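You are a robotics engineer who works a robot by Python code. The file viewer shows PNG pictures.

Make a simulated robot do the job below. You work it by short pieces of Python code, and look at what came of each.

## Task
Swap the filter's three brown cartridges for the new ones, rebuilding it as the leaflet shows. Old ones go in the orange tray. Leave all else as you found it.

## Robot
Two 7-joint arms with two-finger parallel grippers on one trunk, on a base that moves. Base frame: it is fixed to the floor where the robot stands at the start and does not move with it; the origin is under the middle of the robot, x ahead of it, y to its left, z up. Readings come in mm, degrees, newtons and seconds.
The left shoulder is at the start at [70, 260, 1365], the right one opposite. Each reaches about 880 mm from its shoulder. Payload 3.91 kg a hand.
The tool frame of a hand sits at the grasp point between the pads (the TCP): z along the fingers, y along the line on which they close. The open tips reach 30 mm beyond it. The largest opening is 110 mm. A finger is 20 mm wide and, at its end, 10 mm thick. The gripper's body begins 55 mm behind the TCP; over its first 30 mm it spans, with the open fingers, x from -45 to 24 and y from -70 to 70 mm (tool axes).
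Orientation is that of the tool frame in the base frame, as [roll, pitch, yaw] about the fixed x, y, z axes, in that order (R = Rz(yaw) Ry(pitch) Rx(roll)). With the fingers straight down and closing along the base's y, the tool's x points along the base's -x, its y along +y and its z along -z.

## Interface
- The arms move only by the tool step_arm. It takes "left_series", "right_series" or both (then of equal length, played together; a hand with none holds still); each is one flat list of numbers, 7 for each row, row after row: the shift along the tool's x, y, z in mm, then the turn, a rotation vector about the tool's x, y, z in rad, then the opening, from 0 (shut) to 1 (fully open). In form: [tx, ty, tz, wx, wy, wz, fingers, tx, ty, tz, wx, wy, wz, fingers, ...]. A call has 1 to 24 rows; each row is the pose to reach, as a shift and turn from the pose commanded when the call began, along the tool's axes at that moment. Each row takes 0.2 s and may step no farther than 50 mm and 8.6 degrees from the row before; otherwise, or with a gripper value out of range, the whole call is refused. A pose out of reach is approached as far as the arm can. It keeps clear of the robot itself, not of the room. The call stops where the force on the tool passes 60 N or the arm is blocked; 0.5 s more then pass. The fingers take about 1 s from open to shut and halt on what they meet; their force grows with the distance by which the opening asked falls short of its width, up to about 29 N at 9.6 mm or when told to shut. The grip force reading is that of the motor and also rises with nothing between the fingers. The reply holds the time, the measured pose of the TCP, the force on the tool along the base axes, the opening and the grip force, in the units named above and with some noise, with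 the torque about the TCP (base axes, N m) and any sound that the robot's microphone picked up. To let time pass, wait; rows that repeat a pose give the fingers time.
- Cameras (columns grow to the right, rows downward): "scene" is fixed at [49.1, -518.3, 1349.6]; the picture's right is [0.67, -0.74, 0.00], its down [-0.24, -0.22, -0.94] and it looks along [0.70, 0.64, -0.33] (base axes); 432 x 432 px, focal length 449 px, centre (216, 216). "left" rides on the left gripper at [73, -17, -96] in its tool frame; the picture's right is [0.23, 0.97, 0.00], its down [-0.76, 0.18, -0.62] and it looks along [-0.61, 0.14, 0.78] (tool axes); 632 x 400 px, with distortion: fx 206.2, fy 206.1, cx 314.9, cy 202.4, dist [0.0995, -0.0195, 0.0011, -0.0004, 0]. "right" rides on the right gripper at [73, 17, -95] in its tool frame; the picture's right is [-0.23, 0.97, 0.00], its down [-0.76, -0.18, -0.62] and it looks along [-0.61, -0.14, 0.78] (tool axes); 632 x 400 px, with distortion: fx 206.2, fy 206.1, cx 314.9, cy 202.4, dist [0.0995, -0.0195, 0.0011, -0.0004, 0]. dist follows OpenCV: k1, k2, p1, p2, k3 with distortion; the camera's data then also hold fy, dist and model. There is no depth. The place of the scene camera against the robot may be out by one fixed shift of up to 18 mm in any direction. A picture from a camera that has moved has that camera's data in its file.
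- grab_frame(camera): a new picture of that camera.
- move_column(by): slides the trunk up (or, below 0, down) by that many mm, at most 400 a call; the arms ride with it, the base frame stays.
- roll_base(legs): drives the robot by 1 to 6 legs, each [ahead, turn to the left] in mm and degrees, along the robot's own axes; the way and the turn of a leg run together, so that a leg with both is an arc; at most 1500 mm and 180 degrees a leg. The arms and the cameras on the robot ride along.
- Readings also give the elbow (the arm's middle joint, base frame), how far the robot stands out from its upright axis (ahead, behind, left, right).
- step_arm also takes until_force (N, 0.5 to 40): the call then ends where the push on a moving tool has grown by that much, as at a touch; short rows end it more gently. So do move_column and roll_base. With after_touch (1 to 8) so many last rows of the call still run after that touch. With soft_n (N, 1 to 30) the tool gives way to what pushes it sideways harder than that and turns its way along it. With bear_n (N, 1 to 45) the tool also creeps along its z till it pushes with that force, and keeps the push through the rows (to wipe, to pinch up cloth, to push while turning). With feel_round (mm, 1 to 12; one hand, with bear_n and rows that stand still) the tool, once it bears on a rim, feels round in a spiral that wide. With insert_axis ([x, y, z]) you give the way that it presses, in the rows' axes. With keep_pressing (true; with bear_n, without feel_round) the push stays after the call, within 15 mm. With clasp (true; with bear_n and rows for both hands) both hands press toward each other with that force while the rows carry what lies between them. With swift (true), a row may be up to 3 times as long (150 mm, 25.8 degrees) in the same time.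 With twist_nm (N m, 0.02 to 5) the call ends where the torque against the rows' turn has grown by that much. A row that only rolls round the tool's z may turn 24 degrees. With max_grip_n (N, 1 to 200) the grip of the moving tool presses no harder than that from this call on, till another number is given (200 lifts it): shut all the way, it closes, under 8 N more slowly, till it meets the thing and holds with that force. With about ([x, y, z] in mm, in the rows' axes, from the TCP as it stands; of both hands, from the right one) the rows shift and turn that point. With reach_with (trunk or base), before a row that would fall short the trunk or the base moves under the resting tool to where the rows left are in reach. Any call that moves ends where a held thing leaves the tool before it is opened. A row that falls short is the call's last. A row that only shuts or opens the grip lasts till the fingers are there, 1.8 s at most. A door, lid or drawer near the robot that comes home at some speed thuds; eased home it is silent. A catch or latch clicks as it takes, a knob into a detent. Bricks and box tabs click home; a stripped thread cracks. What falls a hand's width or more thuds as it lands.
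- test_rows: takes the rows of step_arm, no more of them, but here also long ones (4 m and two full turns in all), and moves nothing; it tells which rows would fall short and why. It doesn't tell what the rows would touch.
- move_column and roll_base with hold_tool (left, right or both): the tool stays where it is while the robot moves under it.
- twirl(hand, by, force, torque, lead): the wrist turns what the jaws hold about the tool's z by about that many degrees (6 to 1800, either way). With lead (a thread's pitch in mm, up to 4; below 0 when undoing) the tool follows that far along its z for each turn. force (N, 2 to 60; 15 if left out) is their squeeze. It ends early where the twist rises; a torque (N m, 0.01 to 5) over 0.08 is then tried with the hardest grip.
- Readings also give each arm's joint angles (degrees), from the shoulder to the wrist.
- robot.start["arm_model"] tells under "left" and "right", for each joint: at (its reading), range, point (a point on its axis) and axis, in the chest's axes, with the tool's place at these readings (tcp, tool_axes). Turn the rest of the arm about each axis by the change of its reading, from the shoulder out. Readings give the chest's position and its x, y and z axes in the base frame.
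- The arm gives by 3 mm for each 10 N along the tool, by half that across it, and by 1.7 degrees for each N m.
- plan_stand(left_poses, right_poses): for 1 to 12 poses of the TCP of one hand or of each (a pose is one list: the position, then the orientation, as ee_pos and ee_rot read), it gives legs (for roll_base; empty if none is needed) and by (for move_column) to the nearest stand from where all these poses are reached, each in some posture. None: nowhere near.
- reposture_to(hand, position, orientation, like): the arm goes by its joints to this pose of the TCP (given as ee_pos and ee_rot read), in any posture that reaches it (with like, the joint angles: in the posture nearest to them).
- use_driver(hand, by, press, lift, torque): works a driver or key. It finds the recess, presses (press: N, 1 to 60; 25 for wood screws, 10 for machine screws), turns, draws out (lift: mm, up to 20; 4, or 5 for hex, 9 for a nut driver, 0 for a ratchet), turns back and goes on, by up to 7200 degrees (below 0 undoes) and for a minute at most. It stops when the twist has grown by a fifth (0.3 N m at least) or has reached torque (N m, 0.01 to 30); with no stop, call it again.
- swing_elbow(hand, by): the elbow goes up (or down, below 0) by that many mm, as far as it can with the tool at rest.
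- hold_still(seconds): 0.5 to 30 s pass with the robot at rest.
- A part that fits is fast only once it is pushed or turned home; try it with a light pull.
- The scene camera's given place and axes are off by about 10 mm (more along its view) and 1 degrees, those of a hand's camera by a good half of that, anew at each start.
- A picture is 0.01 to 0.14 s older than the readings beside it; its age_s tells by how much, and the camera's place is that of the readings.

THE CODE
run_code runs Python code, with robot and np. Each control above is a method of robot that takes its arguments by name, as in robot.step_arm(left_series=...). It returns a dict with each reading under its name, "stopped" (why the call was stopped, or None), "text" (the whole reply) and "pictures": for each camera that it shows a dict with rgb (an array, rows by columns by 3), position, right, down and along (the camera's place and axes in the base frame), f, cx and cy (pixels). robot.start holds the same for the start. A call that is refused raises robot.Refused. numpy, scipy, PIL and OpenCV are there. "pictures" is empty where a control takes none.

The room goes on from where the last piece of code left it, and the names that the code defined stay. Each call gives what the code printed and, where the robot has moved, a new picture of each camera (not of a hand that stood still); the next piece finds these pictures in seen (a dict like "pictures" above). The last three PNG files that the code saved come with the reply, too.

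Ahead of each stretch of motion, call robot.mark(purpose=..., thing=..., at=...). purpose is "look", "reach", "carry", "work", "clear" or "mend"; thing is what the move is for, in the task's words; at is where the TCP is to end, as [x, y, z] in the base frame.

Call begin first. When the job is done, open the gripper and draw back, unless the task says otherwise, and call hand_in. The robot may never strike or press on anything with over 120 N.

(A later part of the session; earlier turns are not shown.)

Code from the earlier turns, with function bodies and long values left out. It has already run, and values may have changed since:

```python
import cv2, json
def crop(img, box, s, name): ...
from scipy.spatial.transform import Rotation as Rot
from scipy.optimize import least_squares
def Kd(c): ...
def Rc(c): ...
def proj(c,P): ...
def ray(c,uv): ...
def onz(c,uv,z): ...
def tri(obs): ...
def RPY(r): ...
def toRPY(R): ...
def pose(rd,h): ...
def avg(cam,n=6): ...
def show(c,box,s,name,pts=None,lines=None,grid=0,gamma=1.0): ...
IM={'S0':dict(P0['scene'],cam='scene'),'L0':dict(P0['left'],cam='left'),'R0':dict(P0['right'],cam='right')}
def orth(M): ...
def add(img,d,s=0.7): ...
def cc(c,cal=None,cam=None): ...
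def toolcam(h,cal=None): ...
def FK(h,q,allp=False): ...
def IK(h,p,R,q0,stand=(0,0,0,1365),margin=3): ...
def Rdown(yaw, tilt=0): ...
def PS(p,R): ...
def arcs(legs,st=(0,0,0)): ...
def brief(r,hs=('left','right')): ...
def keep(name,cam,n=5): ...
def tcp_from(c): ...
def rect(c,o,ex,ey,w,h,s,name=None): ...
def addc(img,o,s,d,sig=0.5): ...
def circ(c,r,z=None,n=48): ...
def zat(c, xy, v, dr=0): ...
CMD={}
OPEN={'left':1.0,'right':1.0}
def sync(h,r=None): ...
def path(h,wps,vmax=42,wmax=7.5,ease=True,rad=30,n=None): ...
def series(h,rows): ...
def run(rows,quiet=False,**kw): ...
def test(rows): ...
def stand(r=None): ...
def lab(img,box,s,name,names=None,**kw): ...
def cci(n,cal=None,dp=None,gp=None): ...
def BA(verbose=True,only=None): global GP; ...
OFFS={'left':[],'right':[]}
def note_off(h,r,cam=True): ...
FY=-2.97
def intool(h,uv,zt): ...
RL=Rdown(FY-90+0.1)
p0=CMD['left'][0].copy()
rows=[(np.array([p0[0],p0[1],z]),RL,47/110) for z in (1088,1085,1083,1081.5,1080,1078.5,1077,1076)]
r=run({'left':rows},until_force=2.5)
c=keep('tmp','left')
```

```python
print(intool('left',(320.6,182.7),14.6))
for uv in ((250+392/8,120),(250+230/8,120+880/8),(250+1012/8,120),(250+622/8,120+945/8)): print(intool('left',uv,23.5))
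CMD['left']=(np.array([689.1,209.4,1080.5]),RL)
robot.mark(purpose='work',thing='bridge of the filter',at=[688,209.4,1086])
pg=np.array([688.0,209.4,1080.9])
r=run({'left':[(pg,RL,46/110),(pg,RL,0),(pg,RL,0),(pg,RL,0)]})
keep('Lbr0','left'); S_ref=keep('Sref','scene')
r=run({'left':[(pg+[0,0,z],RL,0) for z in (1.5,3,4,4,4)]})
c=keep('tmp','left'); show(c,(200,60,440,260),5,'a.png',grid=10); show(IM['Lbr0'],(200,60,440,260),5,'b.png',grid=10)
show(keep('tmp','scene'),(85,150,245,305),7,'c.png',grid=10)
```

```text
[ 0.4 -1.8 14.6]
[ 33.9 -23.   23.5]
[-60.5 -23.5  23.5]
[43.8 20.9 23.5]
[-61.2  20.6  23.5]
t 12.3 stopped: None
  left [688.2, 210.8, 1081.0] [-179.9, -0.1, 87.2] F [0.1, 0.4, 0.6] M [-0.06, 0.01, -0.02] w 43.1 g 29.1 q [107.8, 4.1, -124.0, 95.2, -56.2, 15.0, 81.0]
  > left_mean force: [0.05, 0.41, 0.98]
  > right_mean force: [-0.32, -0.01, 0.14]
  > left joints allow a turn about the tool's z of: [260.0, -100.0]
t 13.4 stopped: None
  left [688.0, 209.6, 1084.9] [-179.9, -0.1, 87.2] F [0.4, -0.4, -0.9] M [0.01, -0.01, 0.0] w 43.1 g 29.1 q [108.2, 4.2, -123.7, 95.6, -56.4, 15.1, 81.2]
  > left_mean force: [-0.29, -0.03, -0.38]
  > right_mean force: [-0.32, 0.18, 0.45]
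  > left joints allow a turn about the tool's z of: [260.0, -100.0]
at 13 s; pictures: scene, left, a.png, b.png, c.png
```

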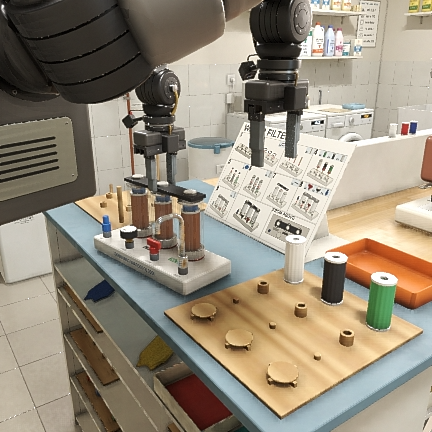

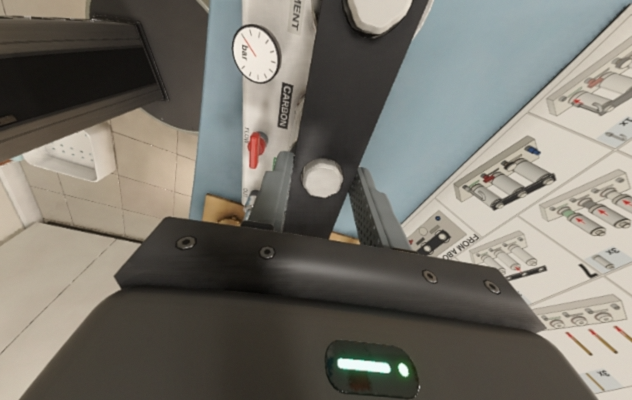

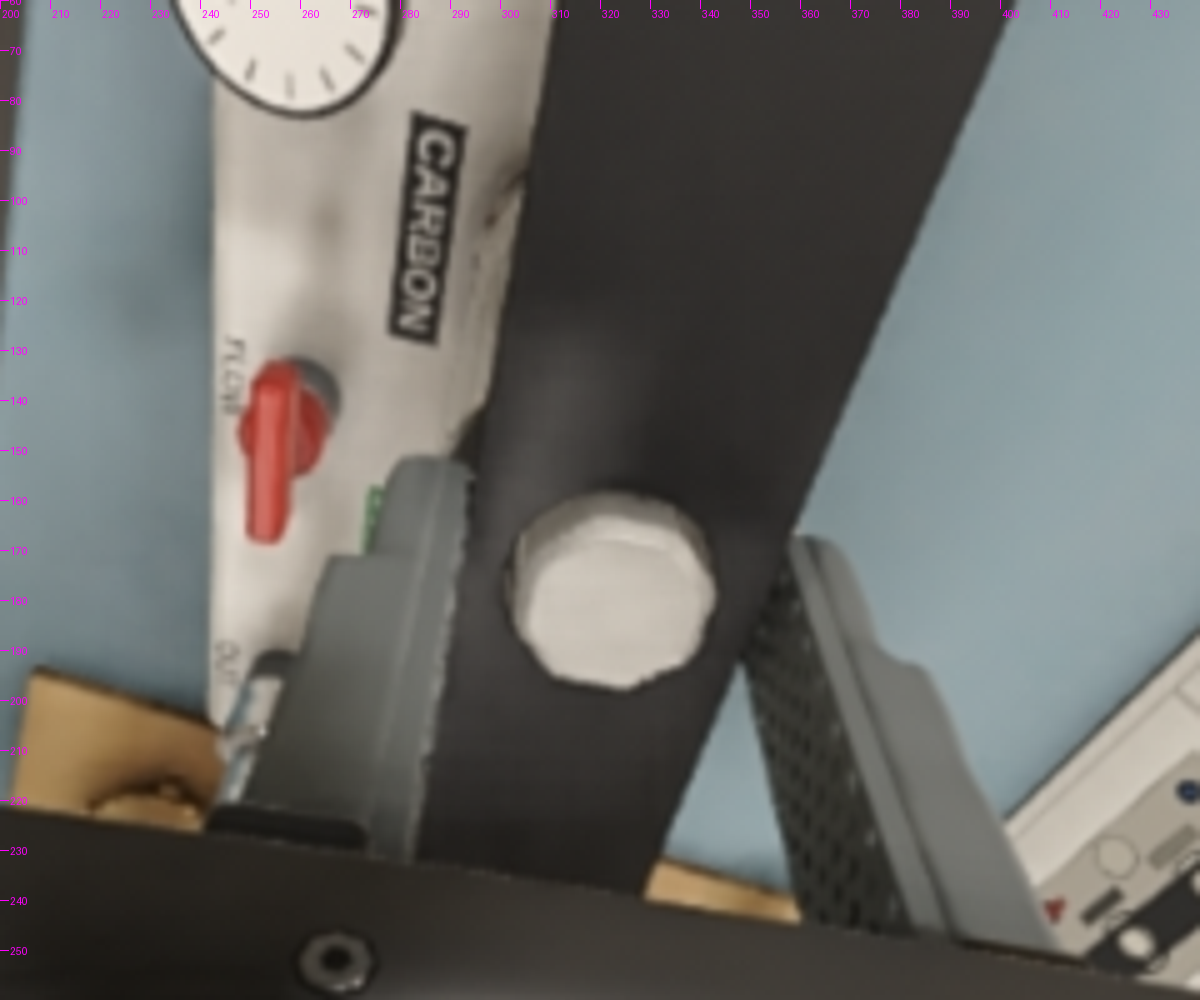

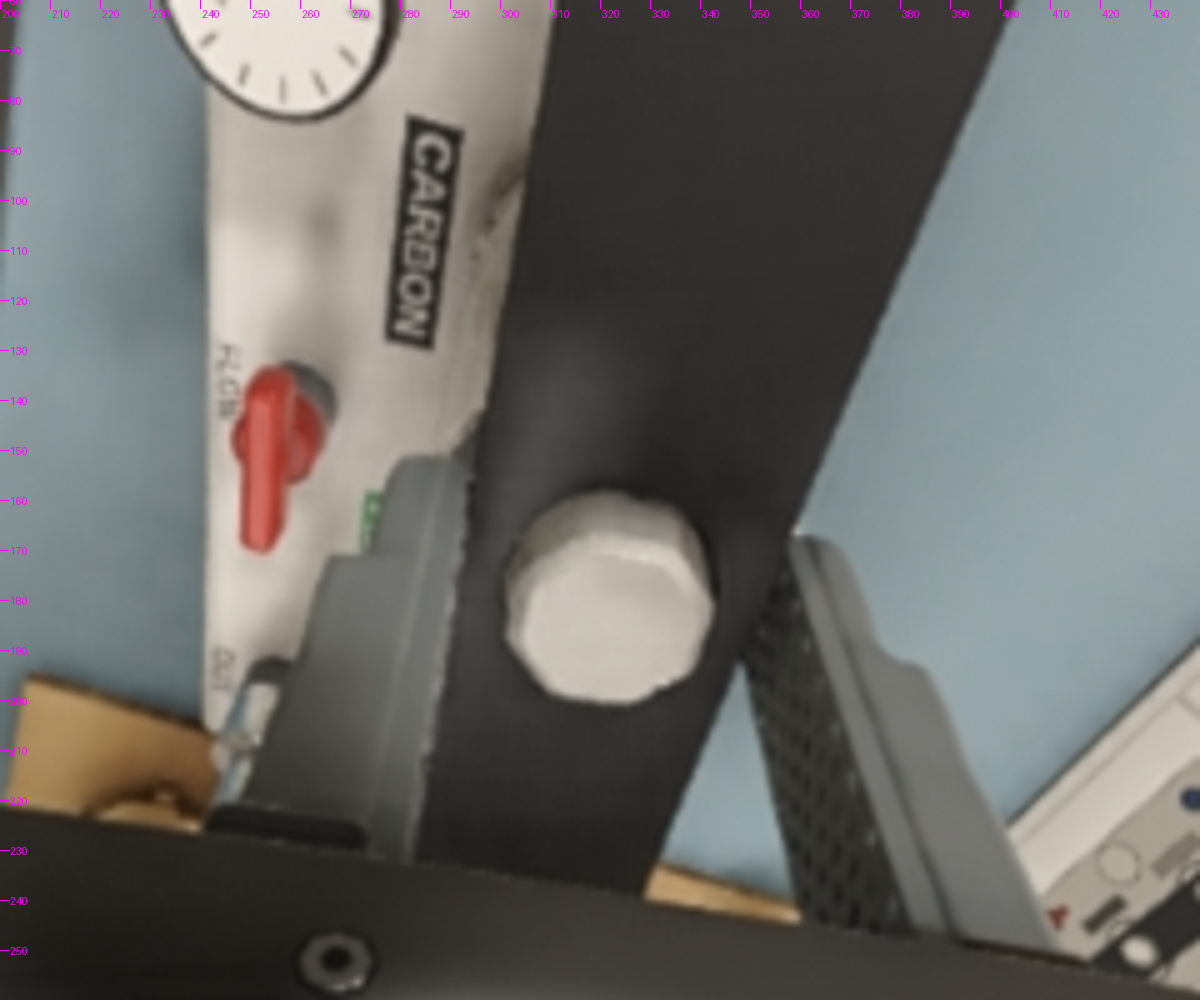

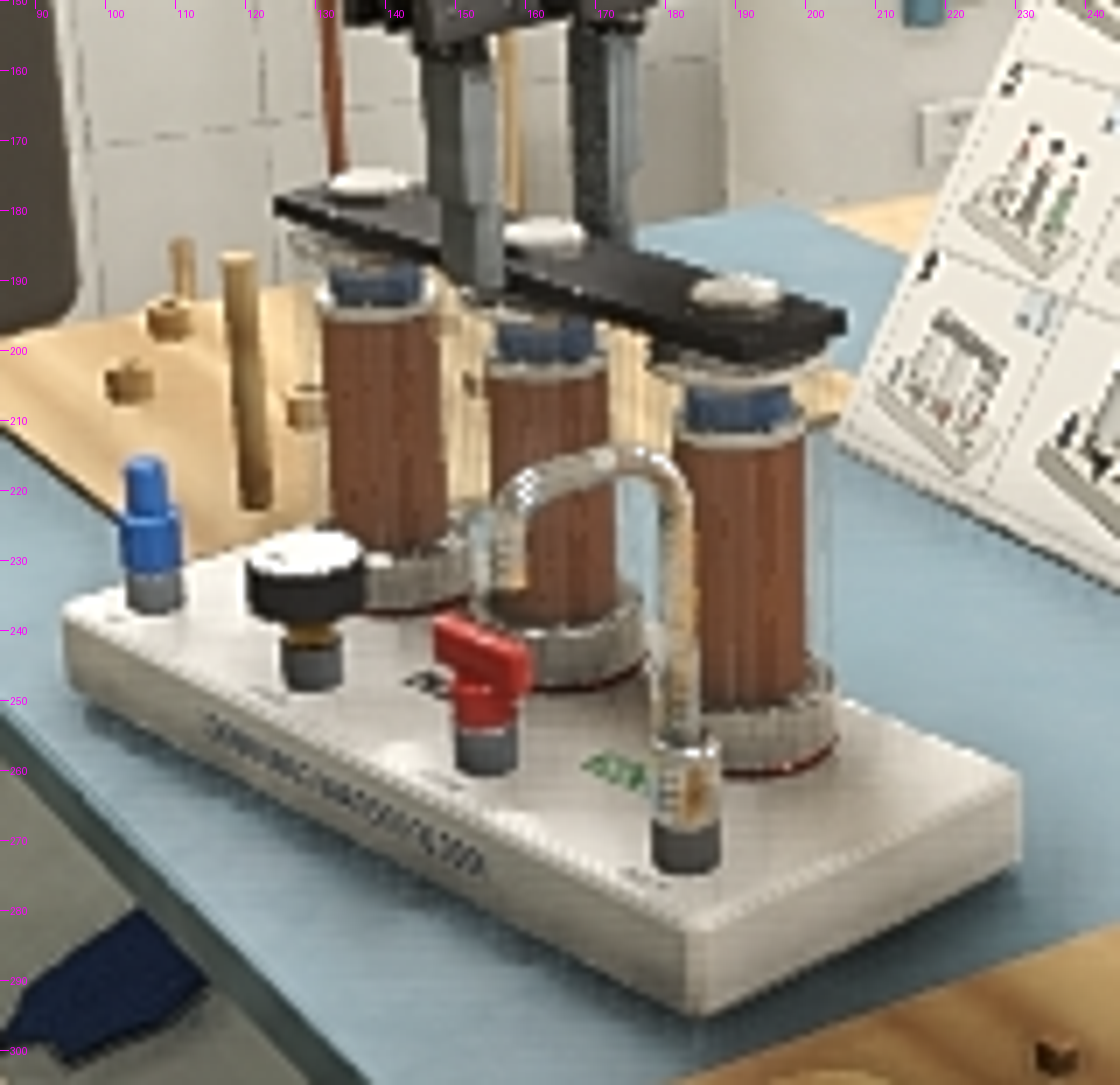

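```python
HOME={'bridge':(pg.copy(),RL)}; PARK={}
print([onz(cci('L1'),p,880) for p in ((312,0),(380,64.5),(456.6,136.6))])
RB=Rdown(-103.4)
robot.mark(purpose='carry',thing='bridge of the filter',at=[678,545,910])
rows=path('left',[(pg+[0,0,40],RL),((681,480,1118),RB),((678,545,1030),RB),((678,545,921),RB)],rad=45)
# slow start: straight up off the knobs
rows=[(pg+[0,0,12],RL,0),(pg+[0,0,24],RL,0)]
sv=CMD['left']; CMD['left']=(rows[-1][0],RL)
rows+=path('left',[(pg+[0,0,45],RL),((681,480,1122),RB),((678,545,1030),RB),((678,545,920),RB)],rad=45); CMD['left']=sv
print(np.array([x[0] for x in rows]))
r=run({'left':rows}); note_off('left',r)
def zrows(h,zs,o=None,p=None):
    p0=CMD[h][0] if p is None else np.array(p,float)
    return [(np.array([p0[0],p0[1],z],float),CMD[h][1],OPEN[h] if o is None else o/110) for z in zs]
def touch(h,zs,f=2.5,**kw):
    p0,R0=CMD[h][0].copy(),CMD[h][1].copy()
    r=run({h:zrows(h,zs)},until_force=f,**kw)
    if r['stopped']:
        c=dict(robot.grab_frame(camera=h)['pictures'][h],cam=h); z=(tcp_from(c)[0][2]+r[h+'_ee_pos'][2])/2
        print('  touch z',round(z,1)); CMD[h]=(np.array([p0[0],p0[1],z-0.5]),R0)
    return r
r=touch('left',(916,913.5,911.5,910,908.5,907,905.5,904))
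```

```text
[array([590.7, 412.2, 880. ]), array([626.8, 559.8, 880. ]), array([691.8, 796. , 880. ])]
[[ 688.   209.4 1092.9]
 [ 688.   209.4 1104.9]
 [ 687.8  217.3 1122.2]
 [ 686.8  256.4 1125.2]
 [ 685.8  295.8 1124.7]
 [ 684.7  335.1 1124.1]
 [ 683.7  374.5 1123.5]
 [ 682.7  413.9 1123. ]
 [ 681.7  453.1 1120.8]
 [ 680.5  488.4 1104.3]
 [ 679.4  513.7 1074.3]
 [ 678.5  533.8 1040.6]
 [ 678.   544.  1002.7]
 [ 678.   545.   963.3]
 [ 678.   545.   933.8]
 [ 678.   545.   920. ]]
t 17.2 stopped: None
  left [679.3, 543.7, 919.5] [179.8, 0.1, 76.8] F [0.0, -0.8, -1.4] M [0.02, -0.02, 0.0] w 43.1 g 28.6 q [84.6, 40.1, -123.4, 76.4, -53.0, 4.1, 19.3]
  > left joints allow a turn about the tool's z of: [200.0, -170.0]
  off left [[1.3, -1.3, -0.5, -0.14, -0.17, 0.2], [1.02, 0.73, -1.16, 0.05, -0.11, 0.16]]
t 19.0 stopped: stopped in row 6 (left hand): the force on the tool changed by as much as was asked; the commanded pose now lies on the row's line, as far along as the tool got
  left [678.0, 544.5, 910.6] [179.8, -0.2, 76.9] F [-0.2, 0.1, 0.3] M [0.08, 0.0, 0.01] w 43.1 g 29.3 q [83.6, 39.9, -123.4, 75.6, -52.4, 3.8, 19.0]
  > left joints allow a turn about the tool's z of: [200.0, -170.0]
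  > stopped in row 6 (left hand): the force on the tool changed by as much as was asked; the commanded pose now lies on the row's line, as far along as the tool got
  touch z 910.6
at 19 s; pictures: scene, left
```

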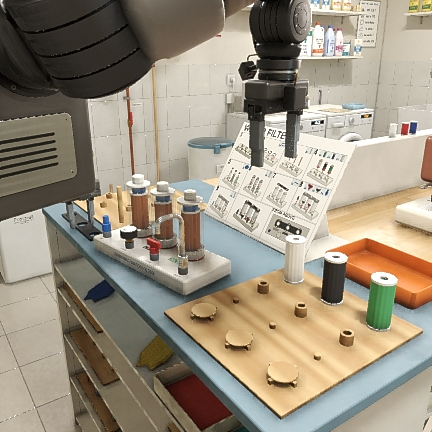

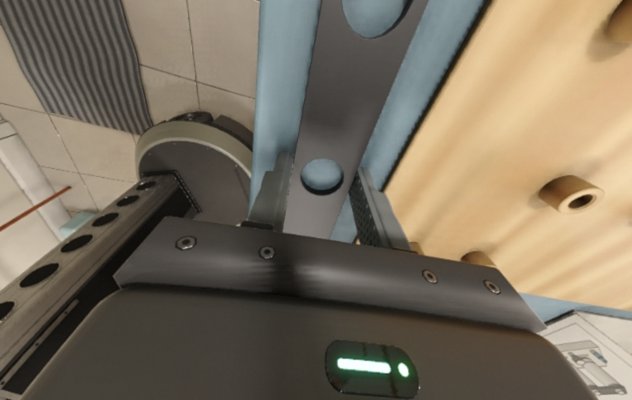

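```python
PARK['bridge']=(CMD['left'][0].copy(),RB); keep('Lbr1','left')
robot.mark(purpose='clear',thing='bridge of the filter',at=[678,545,990])
p=CMD['left'][0].copy()
def pre(h,first,wps,**kw):
    sv=CMD[h],OPEN[h]; CMD[h]=first[-1][:2]; OPEN[h]=first[-1][2]
    rows=first+path(h,wps,**kw); CMD[h],OPEN[h]=sv; return rows
r=run({'left':[(p,RB,58/110)]},quiet=True); print(r['left_grip_width'])
keep('Lbr2','left')
robot.mark(purpose='reach',thing='housing of the sediment cartridge',at=[692.6,301.3,1104])
rows=path('left',[((678,545,1000),RB,62),((686,430,1118),RL,74),((692.8,301.3,1118),RL,76),((692.8,301.3,1104),RL,76)],rad=50)
print(np.array([x[0] for x in rows]))
r=run({'left':rows}); note_off('left',r)
keep('L4','left'); lab('L4',(220,100,420,260),7,'a.png')
show(IM['Lbr1'],(220,0,440,240),4,'b.png'); show(IM['Lbr2'],(220,0,440,240),4,'c.png')
```

```text
57.9
[[ 678.   545.   931.9]
 [ 678.1  543.8  971.5]
 [ 679.   530.8 1008.7]
 [ 680.7  506.3 1039.7]
 [ 682.6  478.6 1068.1]
 [ 684.6  450.  1095.4]
 [ 686.7  414.8 1113.1]
 [ 688.9  375.7 1118. ]
 [ 691.   336.  1117.8]
 [ 692.5  306.5 1114.8]
 [ 692.8  301.3 1104. ]]
t 22.2 stopped: None
  left [692.3, 301.5, 1103.7] [180.0, 0.0, 87.1] F [-1.3, 1.4, -0.4] M [0.0, -0.03, -0.01] w 74.9 g 0.1 q [105.0, 19.0, -115.9, 98.4, -67.3, 11.0, 69.2]
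  > left joints allow a turn about the tool's z of: [250.0, -100.0]
  off left [[-0.5, 0.2, -0.3, -0.0, -0.0, -0.03], [-0.72, 0.94, -0.13, -0.07, 0.06, 0.04]]
at 22 s; pictures: scene, left, a.png, b.png, c.png
```

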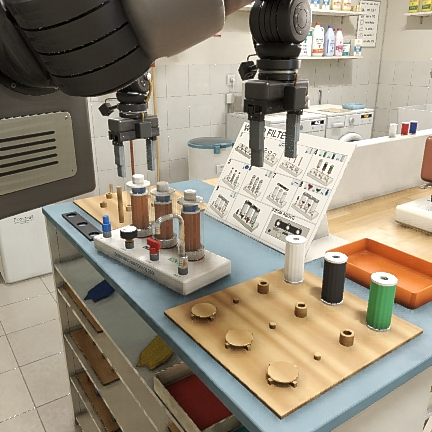

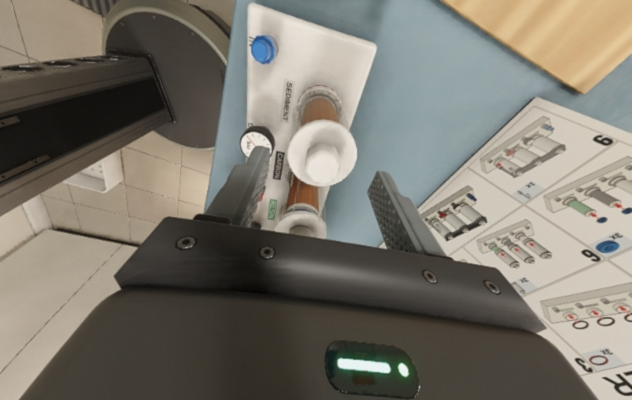

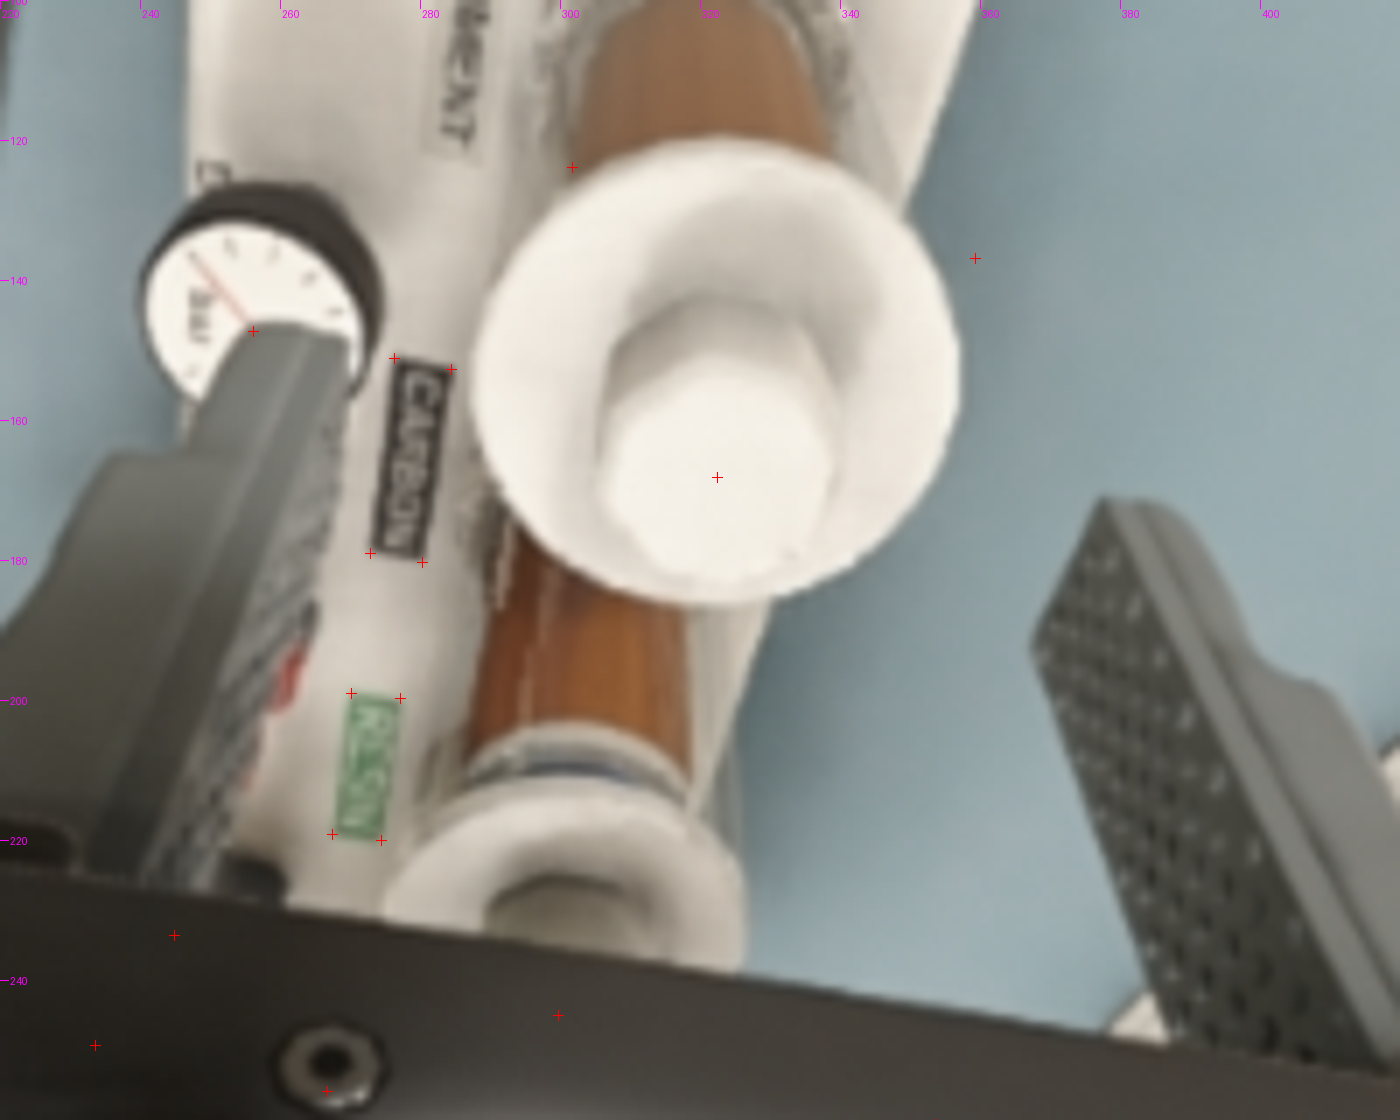

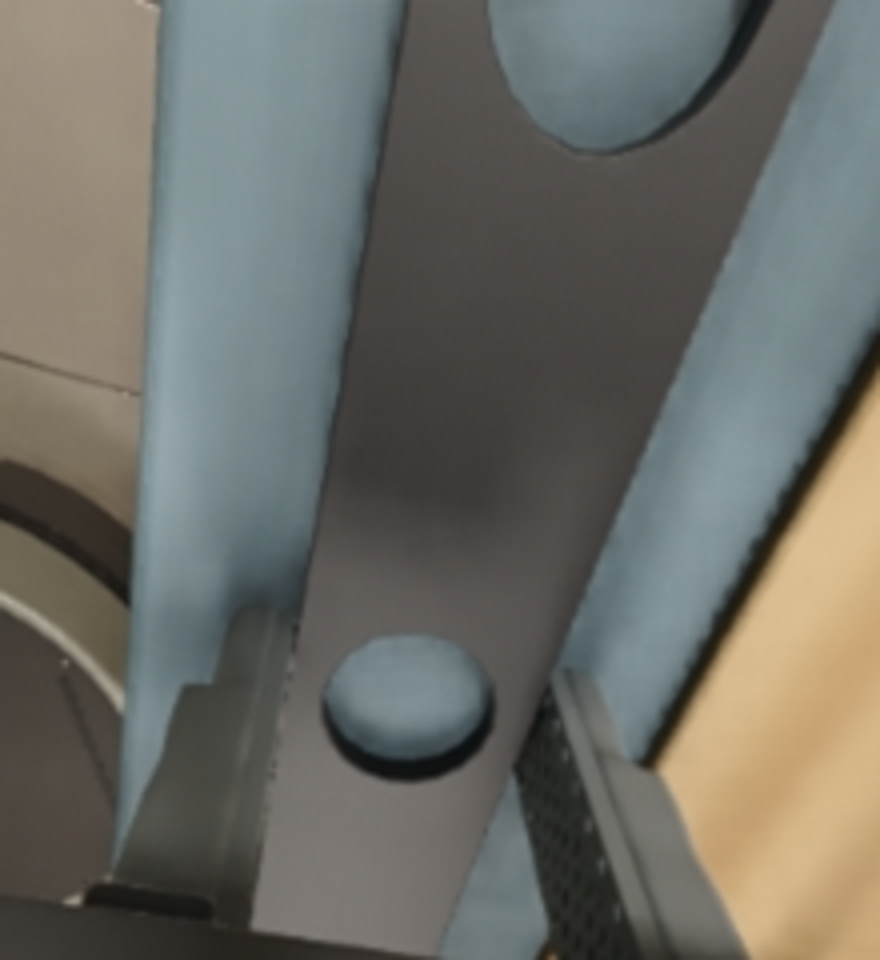

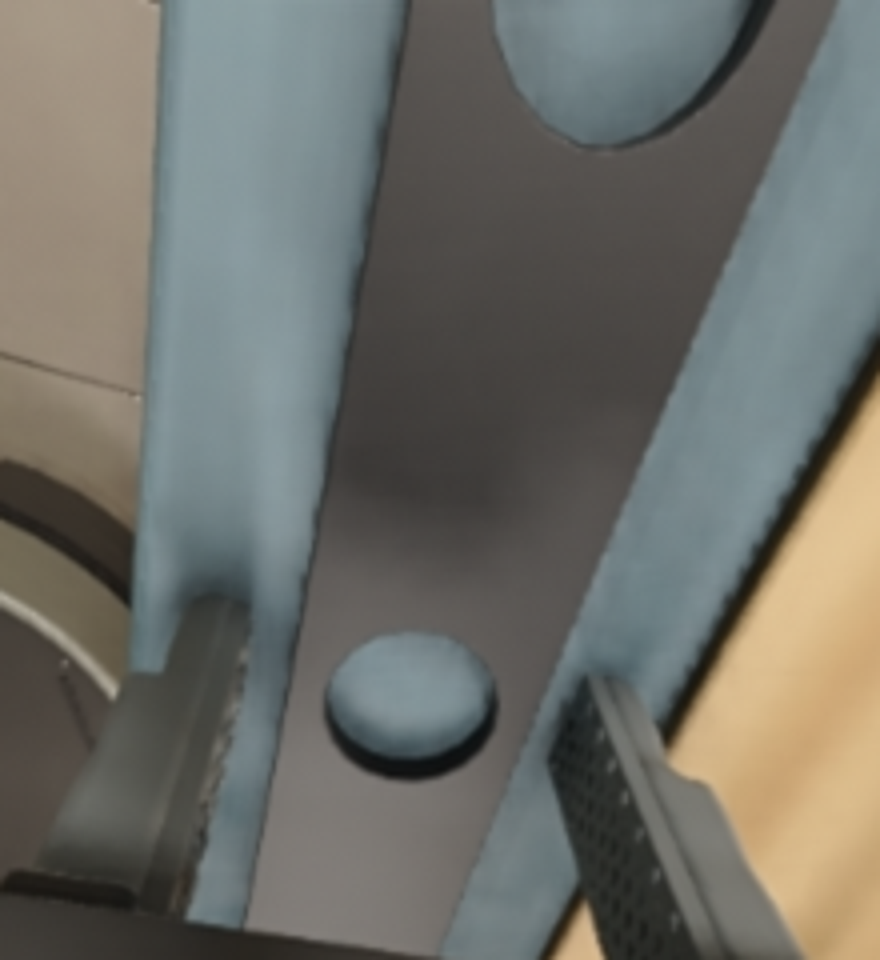

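```python
from scipy.ndimage import map_coordinates, gaussian_filter1d
def fitcirc(c,img,cen,rad,z,angs=None,w=3.0,sign=0,fixr=False,chan=None,it=2):
    """edge fit of a circle in the plane z of the camera's frame (world or tool)"""
    a=np.asarray(img,float); angs=np.radians(np.arange(0,360,6) if angs is None else angs); cen=np.array(cen[:2],float)
    for _ in range(it):
        rs=np.arange(-w,w+.01,.1); pts=[]
        for t in angs:
            P=np.c_[cen[0]+(rad+rs)*np.cos(t),cen[1]+(rad+rs)*np.sin(t),np.full(len(rs),z)]; uv=proj(c,P)-0.5
            pr=np.array([map_coordinates(a[...,k],[uv[:,1],uv[:,0]],order=1,mode='nearest') for k in range(3)])
            d=gaussian_filter1d(pr,3,axis=1,order=1,mode='nearest')
            g=(np.array(chan)@d if chan is not None else np.linalg.norm(d,axis=0) if sign==0 else sign*d.sum(0))
            i=np.argmax(g)
            if 2<i<len(rs)-3 and g[i]>0.4: pts.append(P[i,:2])
        pts=np.array(pts)
        s=least_squares(lambda v:np.linalg.norm(pts-v[:2],axis=1)-(rad if fixr else v[2]),np.r_[cen,rad],loss='soft_l1',f_scale=.2)
        cen=s.x[:2]; rad=rad if fixr else s.x[2]; w=min(w,1.8)
    return cen,rad,np.median(abs(s.fun)),len(pts)
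TL=toolcam('left')
print(fitcirc(TL,IM['L4']['rgb'],(0,0),28,53,sign=-1))
robot.mark(purpose='reach',thing='housing of the sediment cartridge',at=[692.8,301.3,1035])
pg=np.array([692.8,301.3,1035.])
rows=path('left',[(pg,RL,68)],vmax=30)
r=run({'left':rows})
c=keep('tmp','left'); show(c,(220,60,440,280),5,'a.png',grid=10)
```

```text
(array([0.4, 0.5]), np.float64(28.37281124172434), np.float64(0.2802083162849005), 60)
t 23.5 stopped: None
  left [692.2, 301.7, 1034.3] [-179.9, 0.0, 87.1] F [0.0, -0.2, 0.6] M [0.04, 0.0, 0.0] w 68.7 g 0.1 q [97.1, 18.1, -118.0, 94.4, -63.8, 4.9, 66.6]
  > left joints allow a turn about the tool's z of: [250.0, -110.0]
at 24 s; pictures: scene, left, a.png
```

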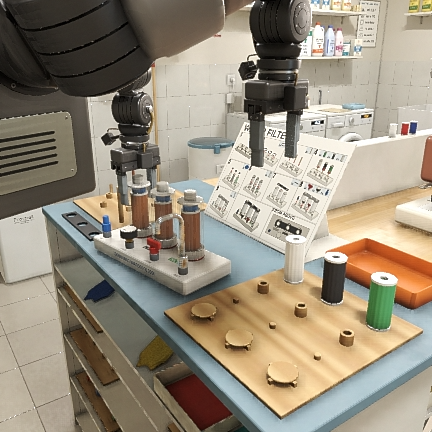

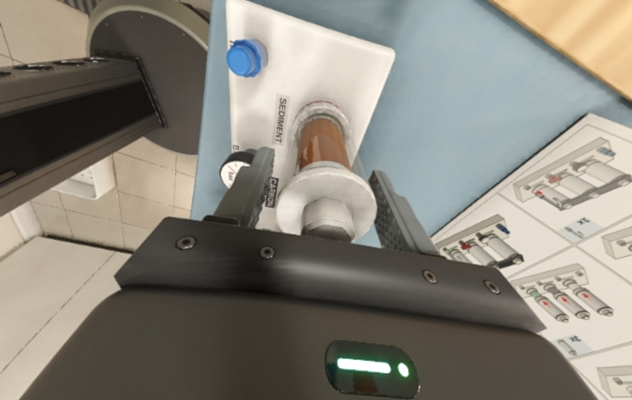

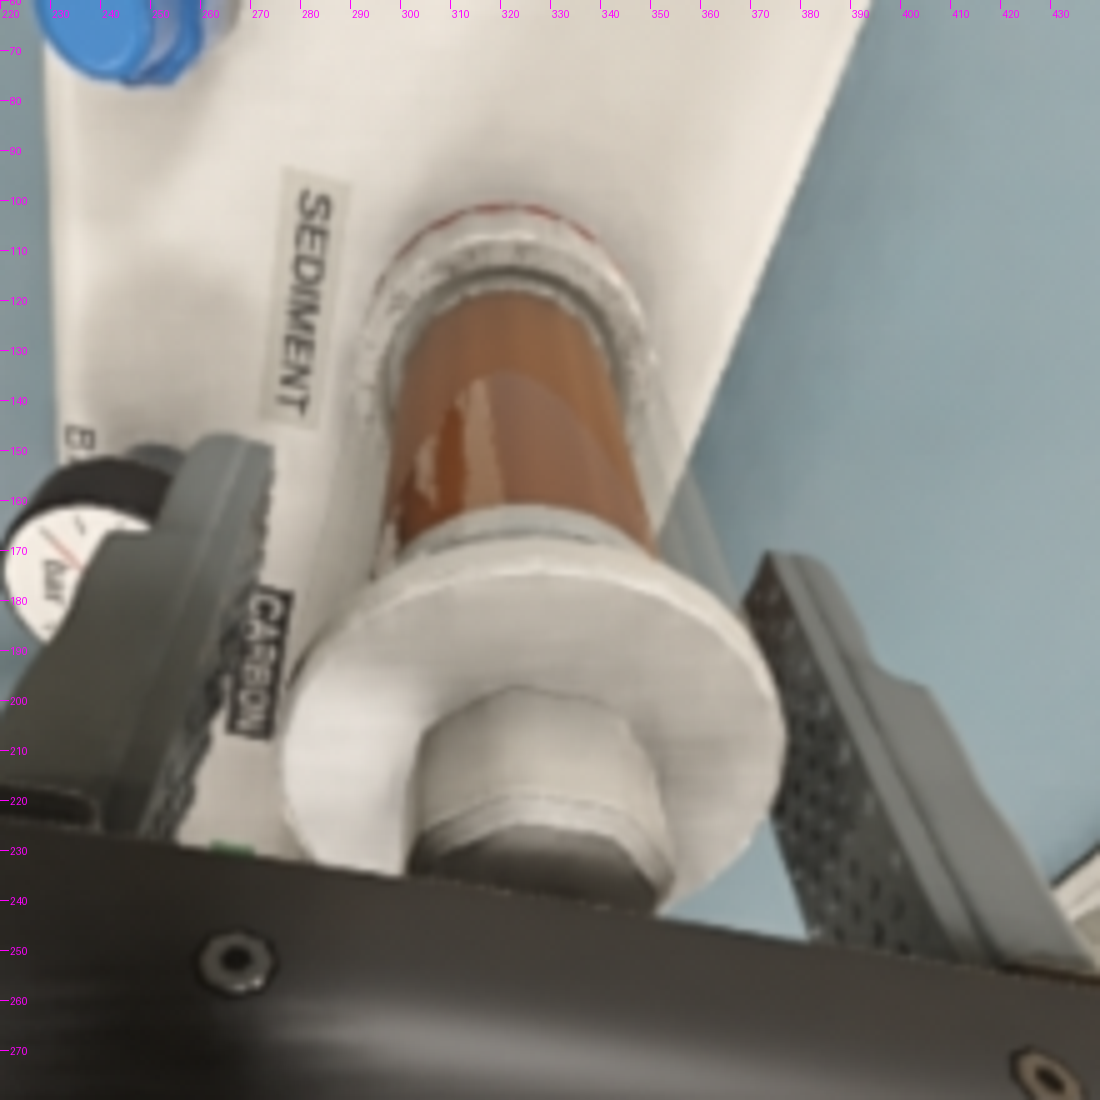

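```python
print(fitcirc(TL,IM['tmp']['rgb'],(0,0),28,-16,angs=np.r_[-100:-55:5,55:100:5],w=2))
pg=np.array([693.1,301.4,1035.])
robot.mark(purpose='work',thing='housing of the sediment cartridge',at=[693,301.4,1040])
r=run({'left':[(pg,RL,0),(pg,RL,0),(pg,RL,0)]})
keep('Lh1','left'); keep('Sh1','scene'); HOME['h1']=(pg.copy(),RL)
r=run({'left':[(pg+[0,0,z],RL,0) for z in (1.5,3,4,4,4)]})
c=keep('tmp','left'); show(c,(220,20,440,260),5,'a.png',grid=10); show(IM['Lh1'],(220,20,440,260),5,'b.png',grid=10)
show(keep('tmp','scene'),(85,150,245,305),7,'c.png',grid=10)
```

```text
(array([-0.9,  0.7]), np.float64(28.110607733818416), np.float64(0.20286521905442), 18)
t 24.7 stopped: None
  left [692.9, 300.7, 1034.4] [-179.9, 0.0, 87.2] F [-0.4, 1.0, 0.2] M [-0.2, 0.24, 0.02] w 56.6 g 28.9 q [97.1, 17.9, -118.0, 94.2, -63.8, 5.0, 66.5]
  > left_mean force: [-0.52, 0.21, 0.56]
  > right_mean force: [0.18, -0.38, -0.23]
  > left joints allow a turn about the tool's z of: [250.0, -110.0]
t 25.8 stopped: None
  left [692.9, 300.8, 1034.4] [-179.9, 0.0, 87.2] F [-0.6, -2.1, -12.9] M [-0.14, 0.27, -0.02] w 56.9 g 29.1 q [97.1, 18.0, -117.9, 94.5, -63.9, 4.9, 66.7]
  > left_mean force: [-2.18, -1.5, -13.1]
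  > right_mean force: [-0.07, 0.13, -0.01]
  > left joints allow a turn about the tool's z of: [250.0, -110.0]
at 26 s; pictures: scene, left, a.png, b.png, c.png
```

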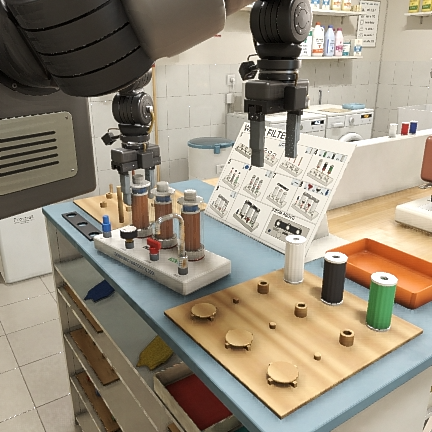

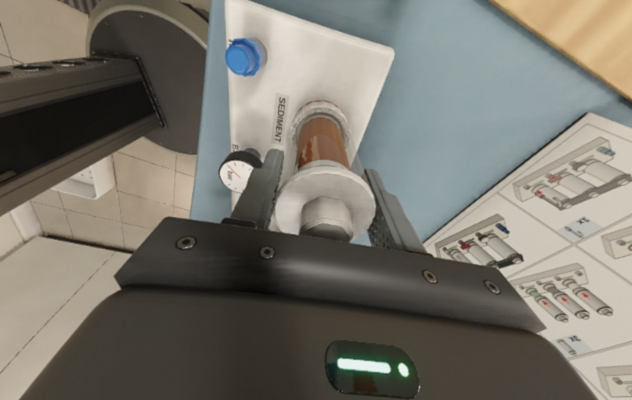

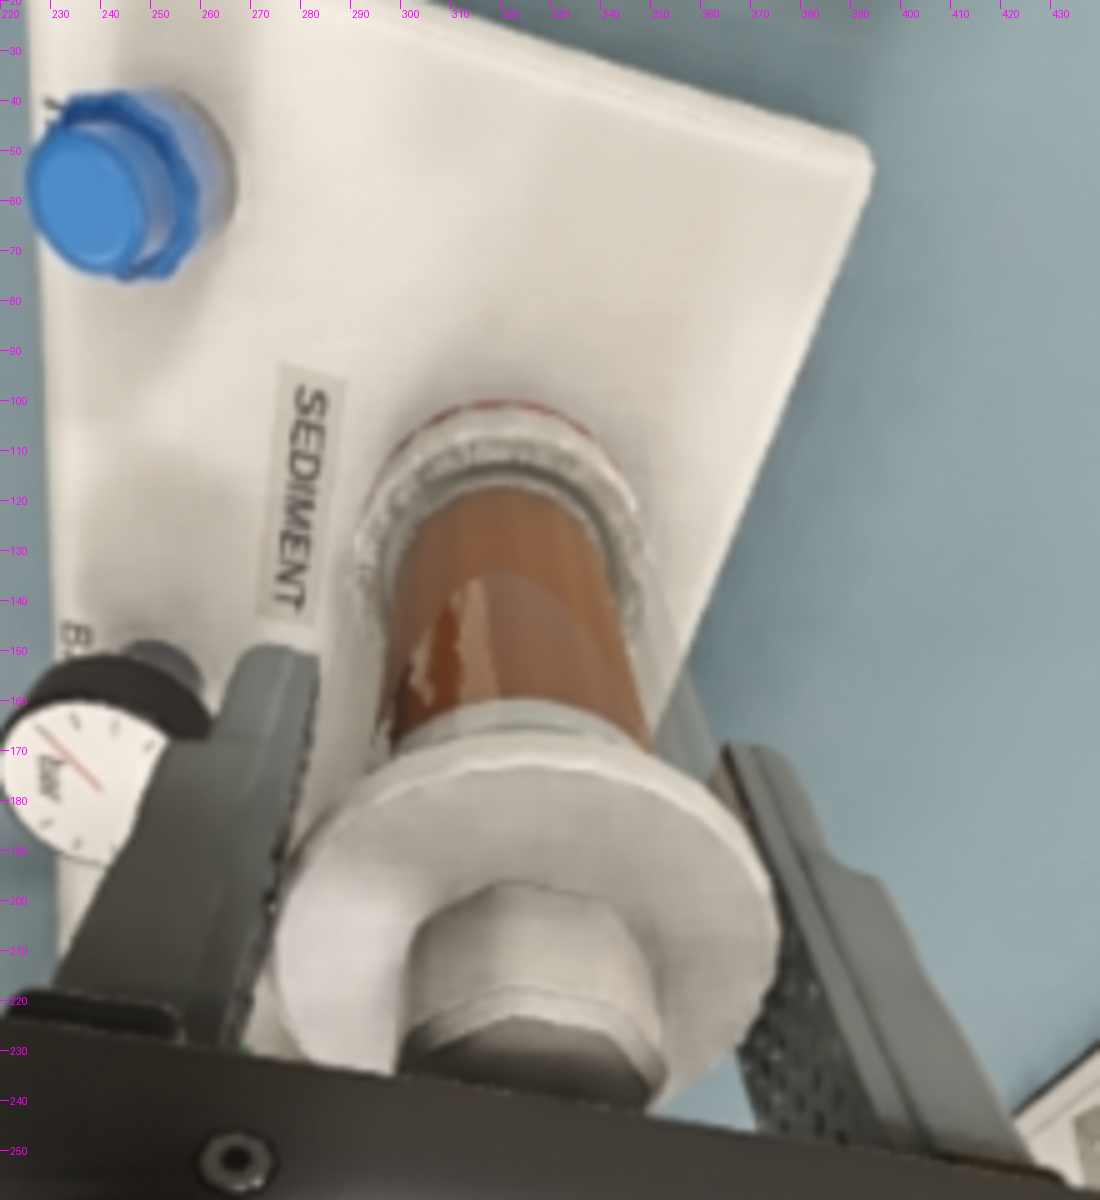

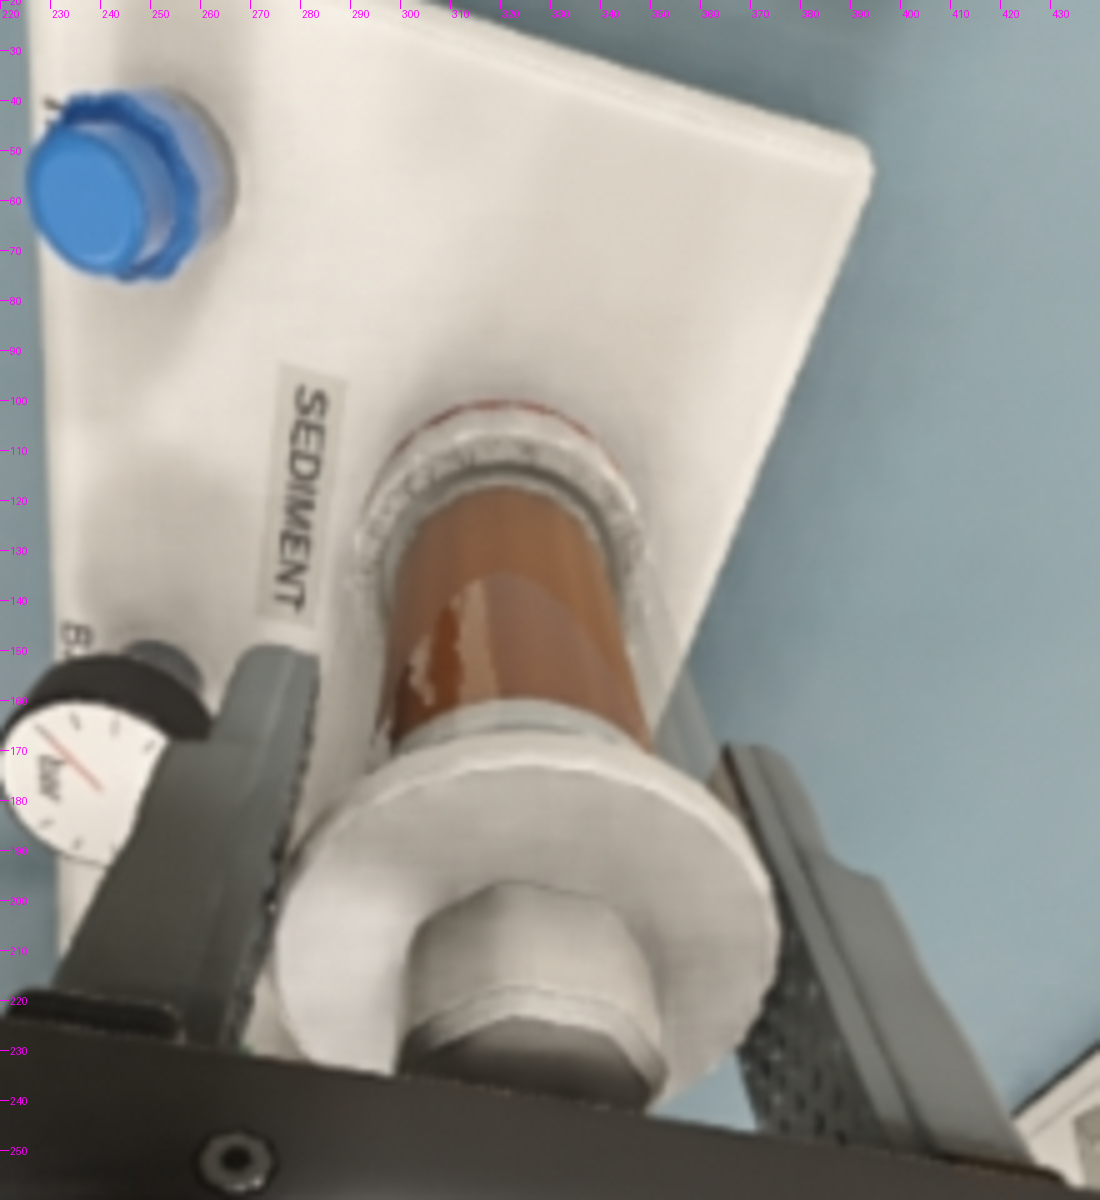

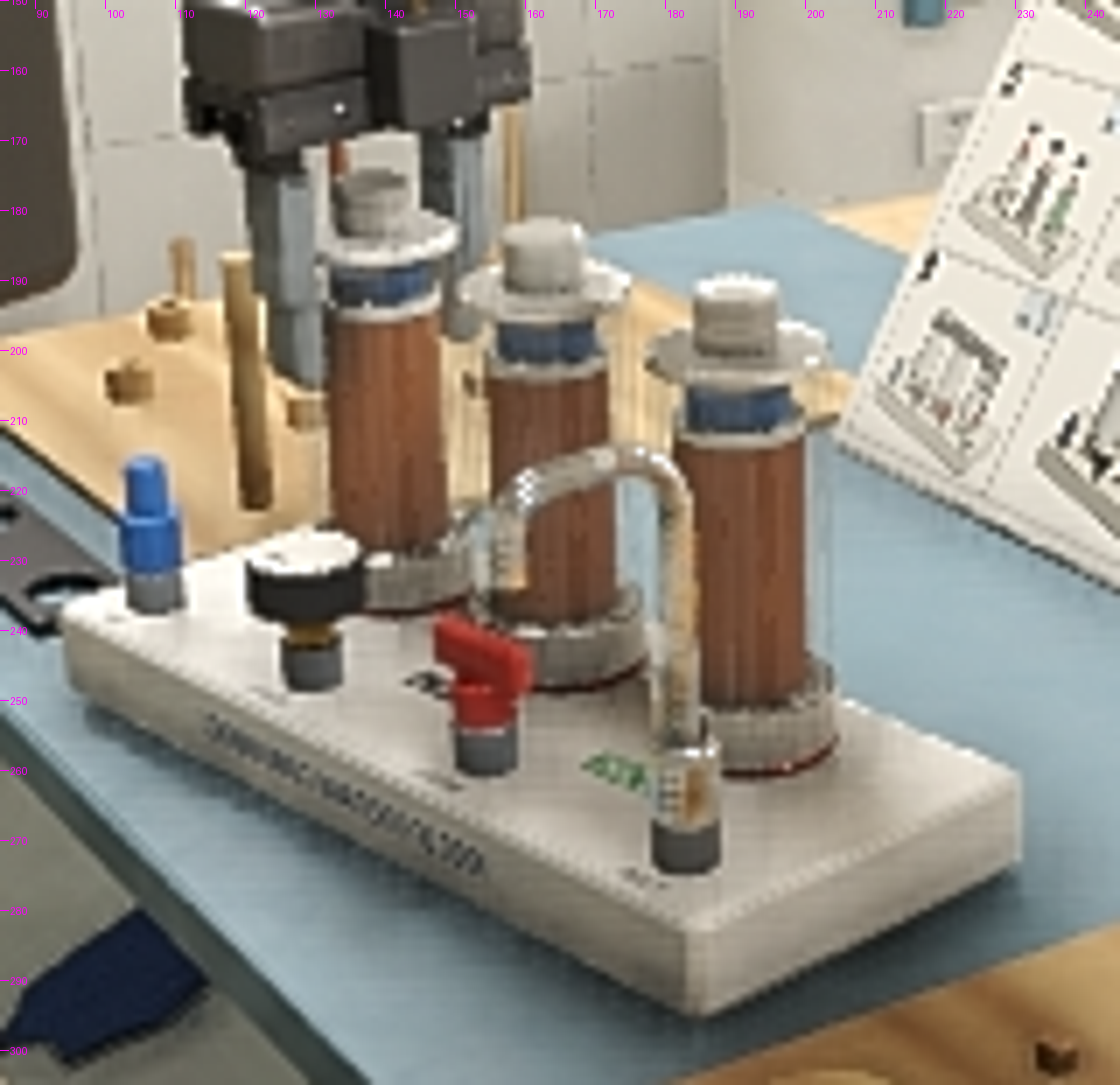

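```python
def gray(c): return cv2.cvtColor(np.asarray(c['rgb'],np.float32),cv2.COLOR_RGB2GRAY)
def shift(a,b,box):
    A=gray(a)[box[1]:box[3],box[0]:box[2]]; B=gray(b)[box[1]:box[3],box[0]:box[2]]
    A=(A-A.mean())/A.std(); B=(B-B.mean())/B.std()
    try:
        cc_,W=cv2.findTransformECC(A,B,np.eye(2,3,dtype=np.float32),cv2.MOTION_TRANSLATION,(3,60,1e-5),None,3)
        return W[:,2].round(2).tolist()
    except Exception as e: return [9,9]
def basemove():
    c=avg('scene',2); m=shift(IM['Sh1'],c,(98,212,114,240))+shift(IM['Sh1'],c,(172,252,196,298)); print('  base px',np.round(m,2).tolist()); return max(abs(np.array(m)))
for z in (6,8):
    r=run({'left':[(pg+[0,0,z],RL,0)]*3}); m=basemove()
    if r['left_mean force'][2]>-8 or m>0.35: break
c=keep('tmp','left'); show(c,(220,20,440,260),5,'a.png',grid=10)
show(keep('tmp','scene'),(85,150,245,305),7,'c.png',grid=10)
```

```text
t 26.5 stopped: None
  left [693.4, 300.8, 1034.5] [-179.9, 0.0, 87.1] F [-2.9, -1.7, -18.0] M [0.1, -0.29, 0.01] w 56.6 g 28.5 q [97.1, 18.1, -117.9, 94.5, -63.9, 4.8, 66.7]
  > left_mean force: [-2.1, -2.27, -18.44]
  > right_mean force: [-0.31, 0.17, -0.43]
  > left joints allow a turn about the tool's z of: [250.0, -110.0]
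  base px [0.18, -0.05, -0.04, -0.1]
t 27.3 stopped: None
  left [694.5, 300.9, 1035.4] [-179.8, -0.1, 87.0] F [-0.9, -3.2, -21.3] M [0.1, -0.2, -0.11] w 56.6 g 28.8 q [97.3, 17.8, -117.9, 94.4, -64.2, 4.9, 66.6]
  > left_mean force: [-1.26, -2.98, -21.24]
  > right_mean force: [0.21, 0.38, -0.02]
  > left joints allow a turn about the tool's z of: [250.0, -110.0]
  base px [0.51, -0.62, -0.17, -0.13]
at 27 s; pictures: scene, a.png, c.png
```

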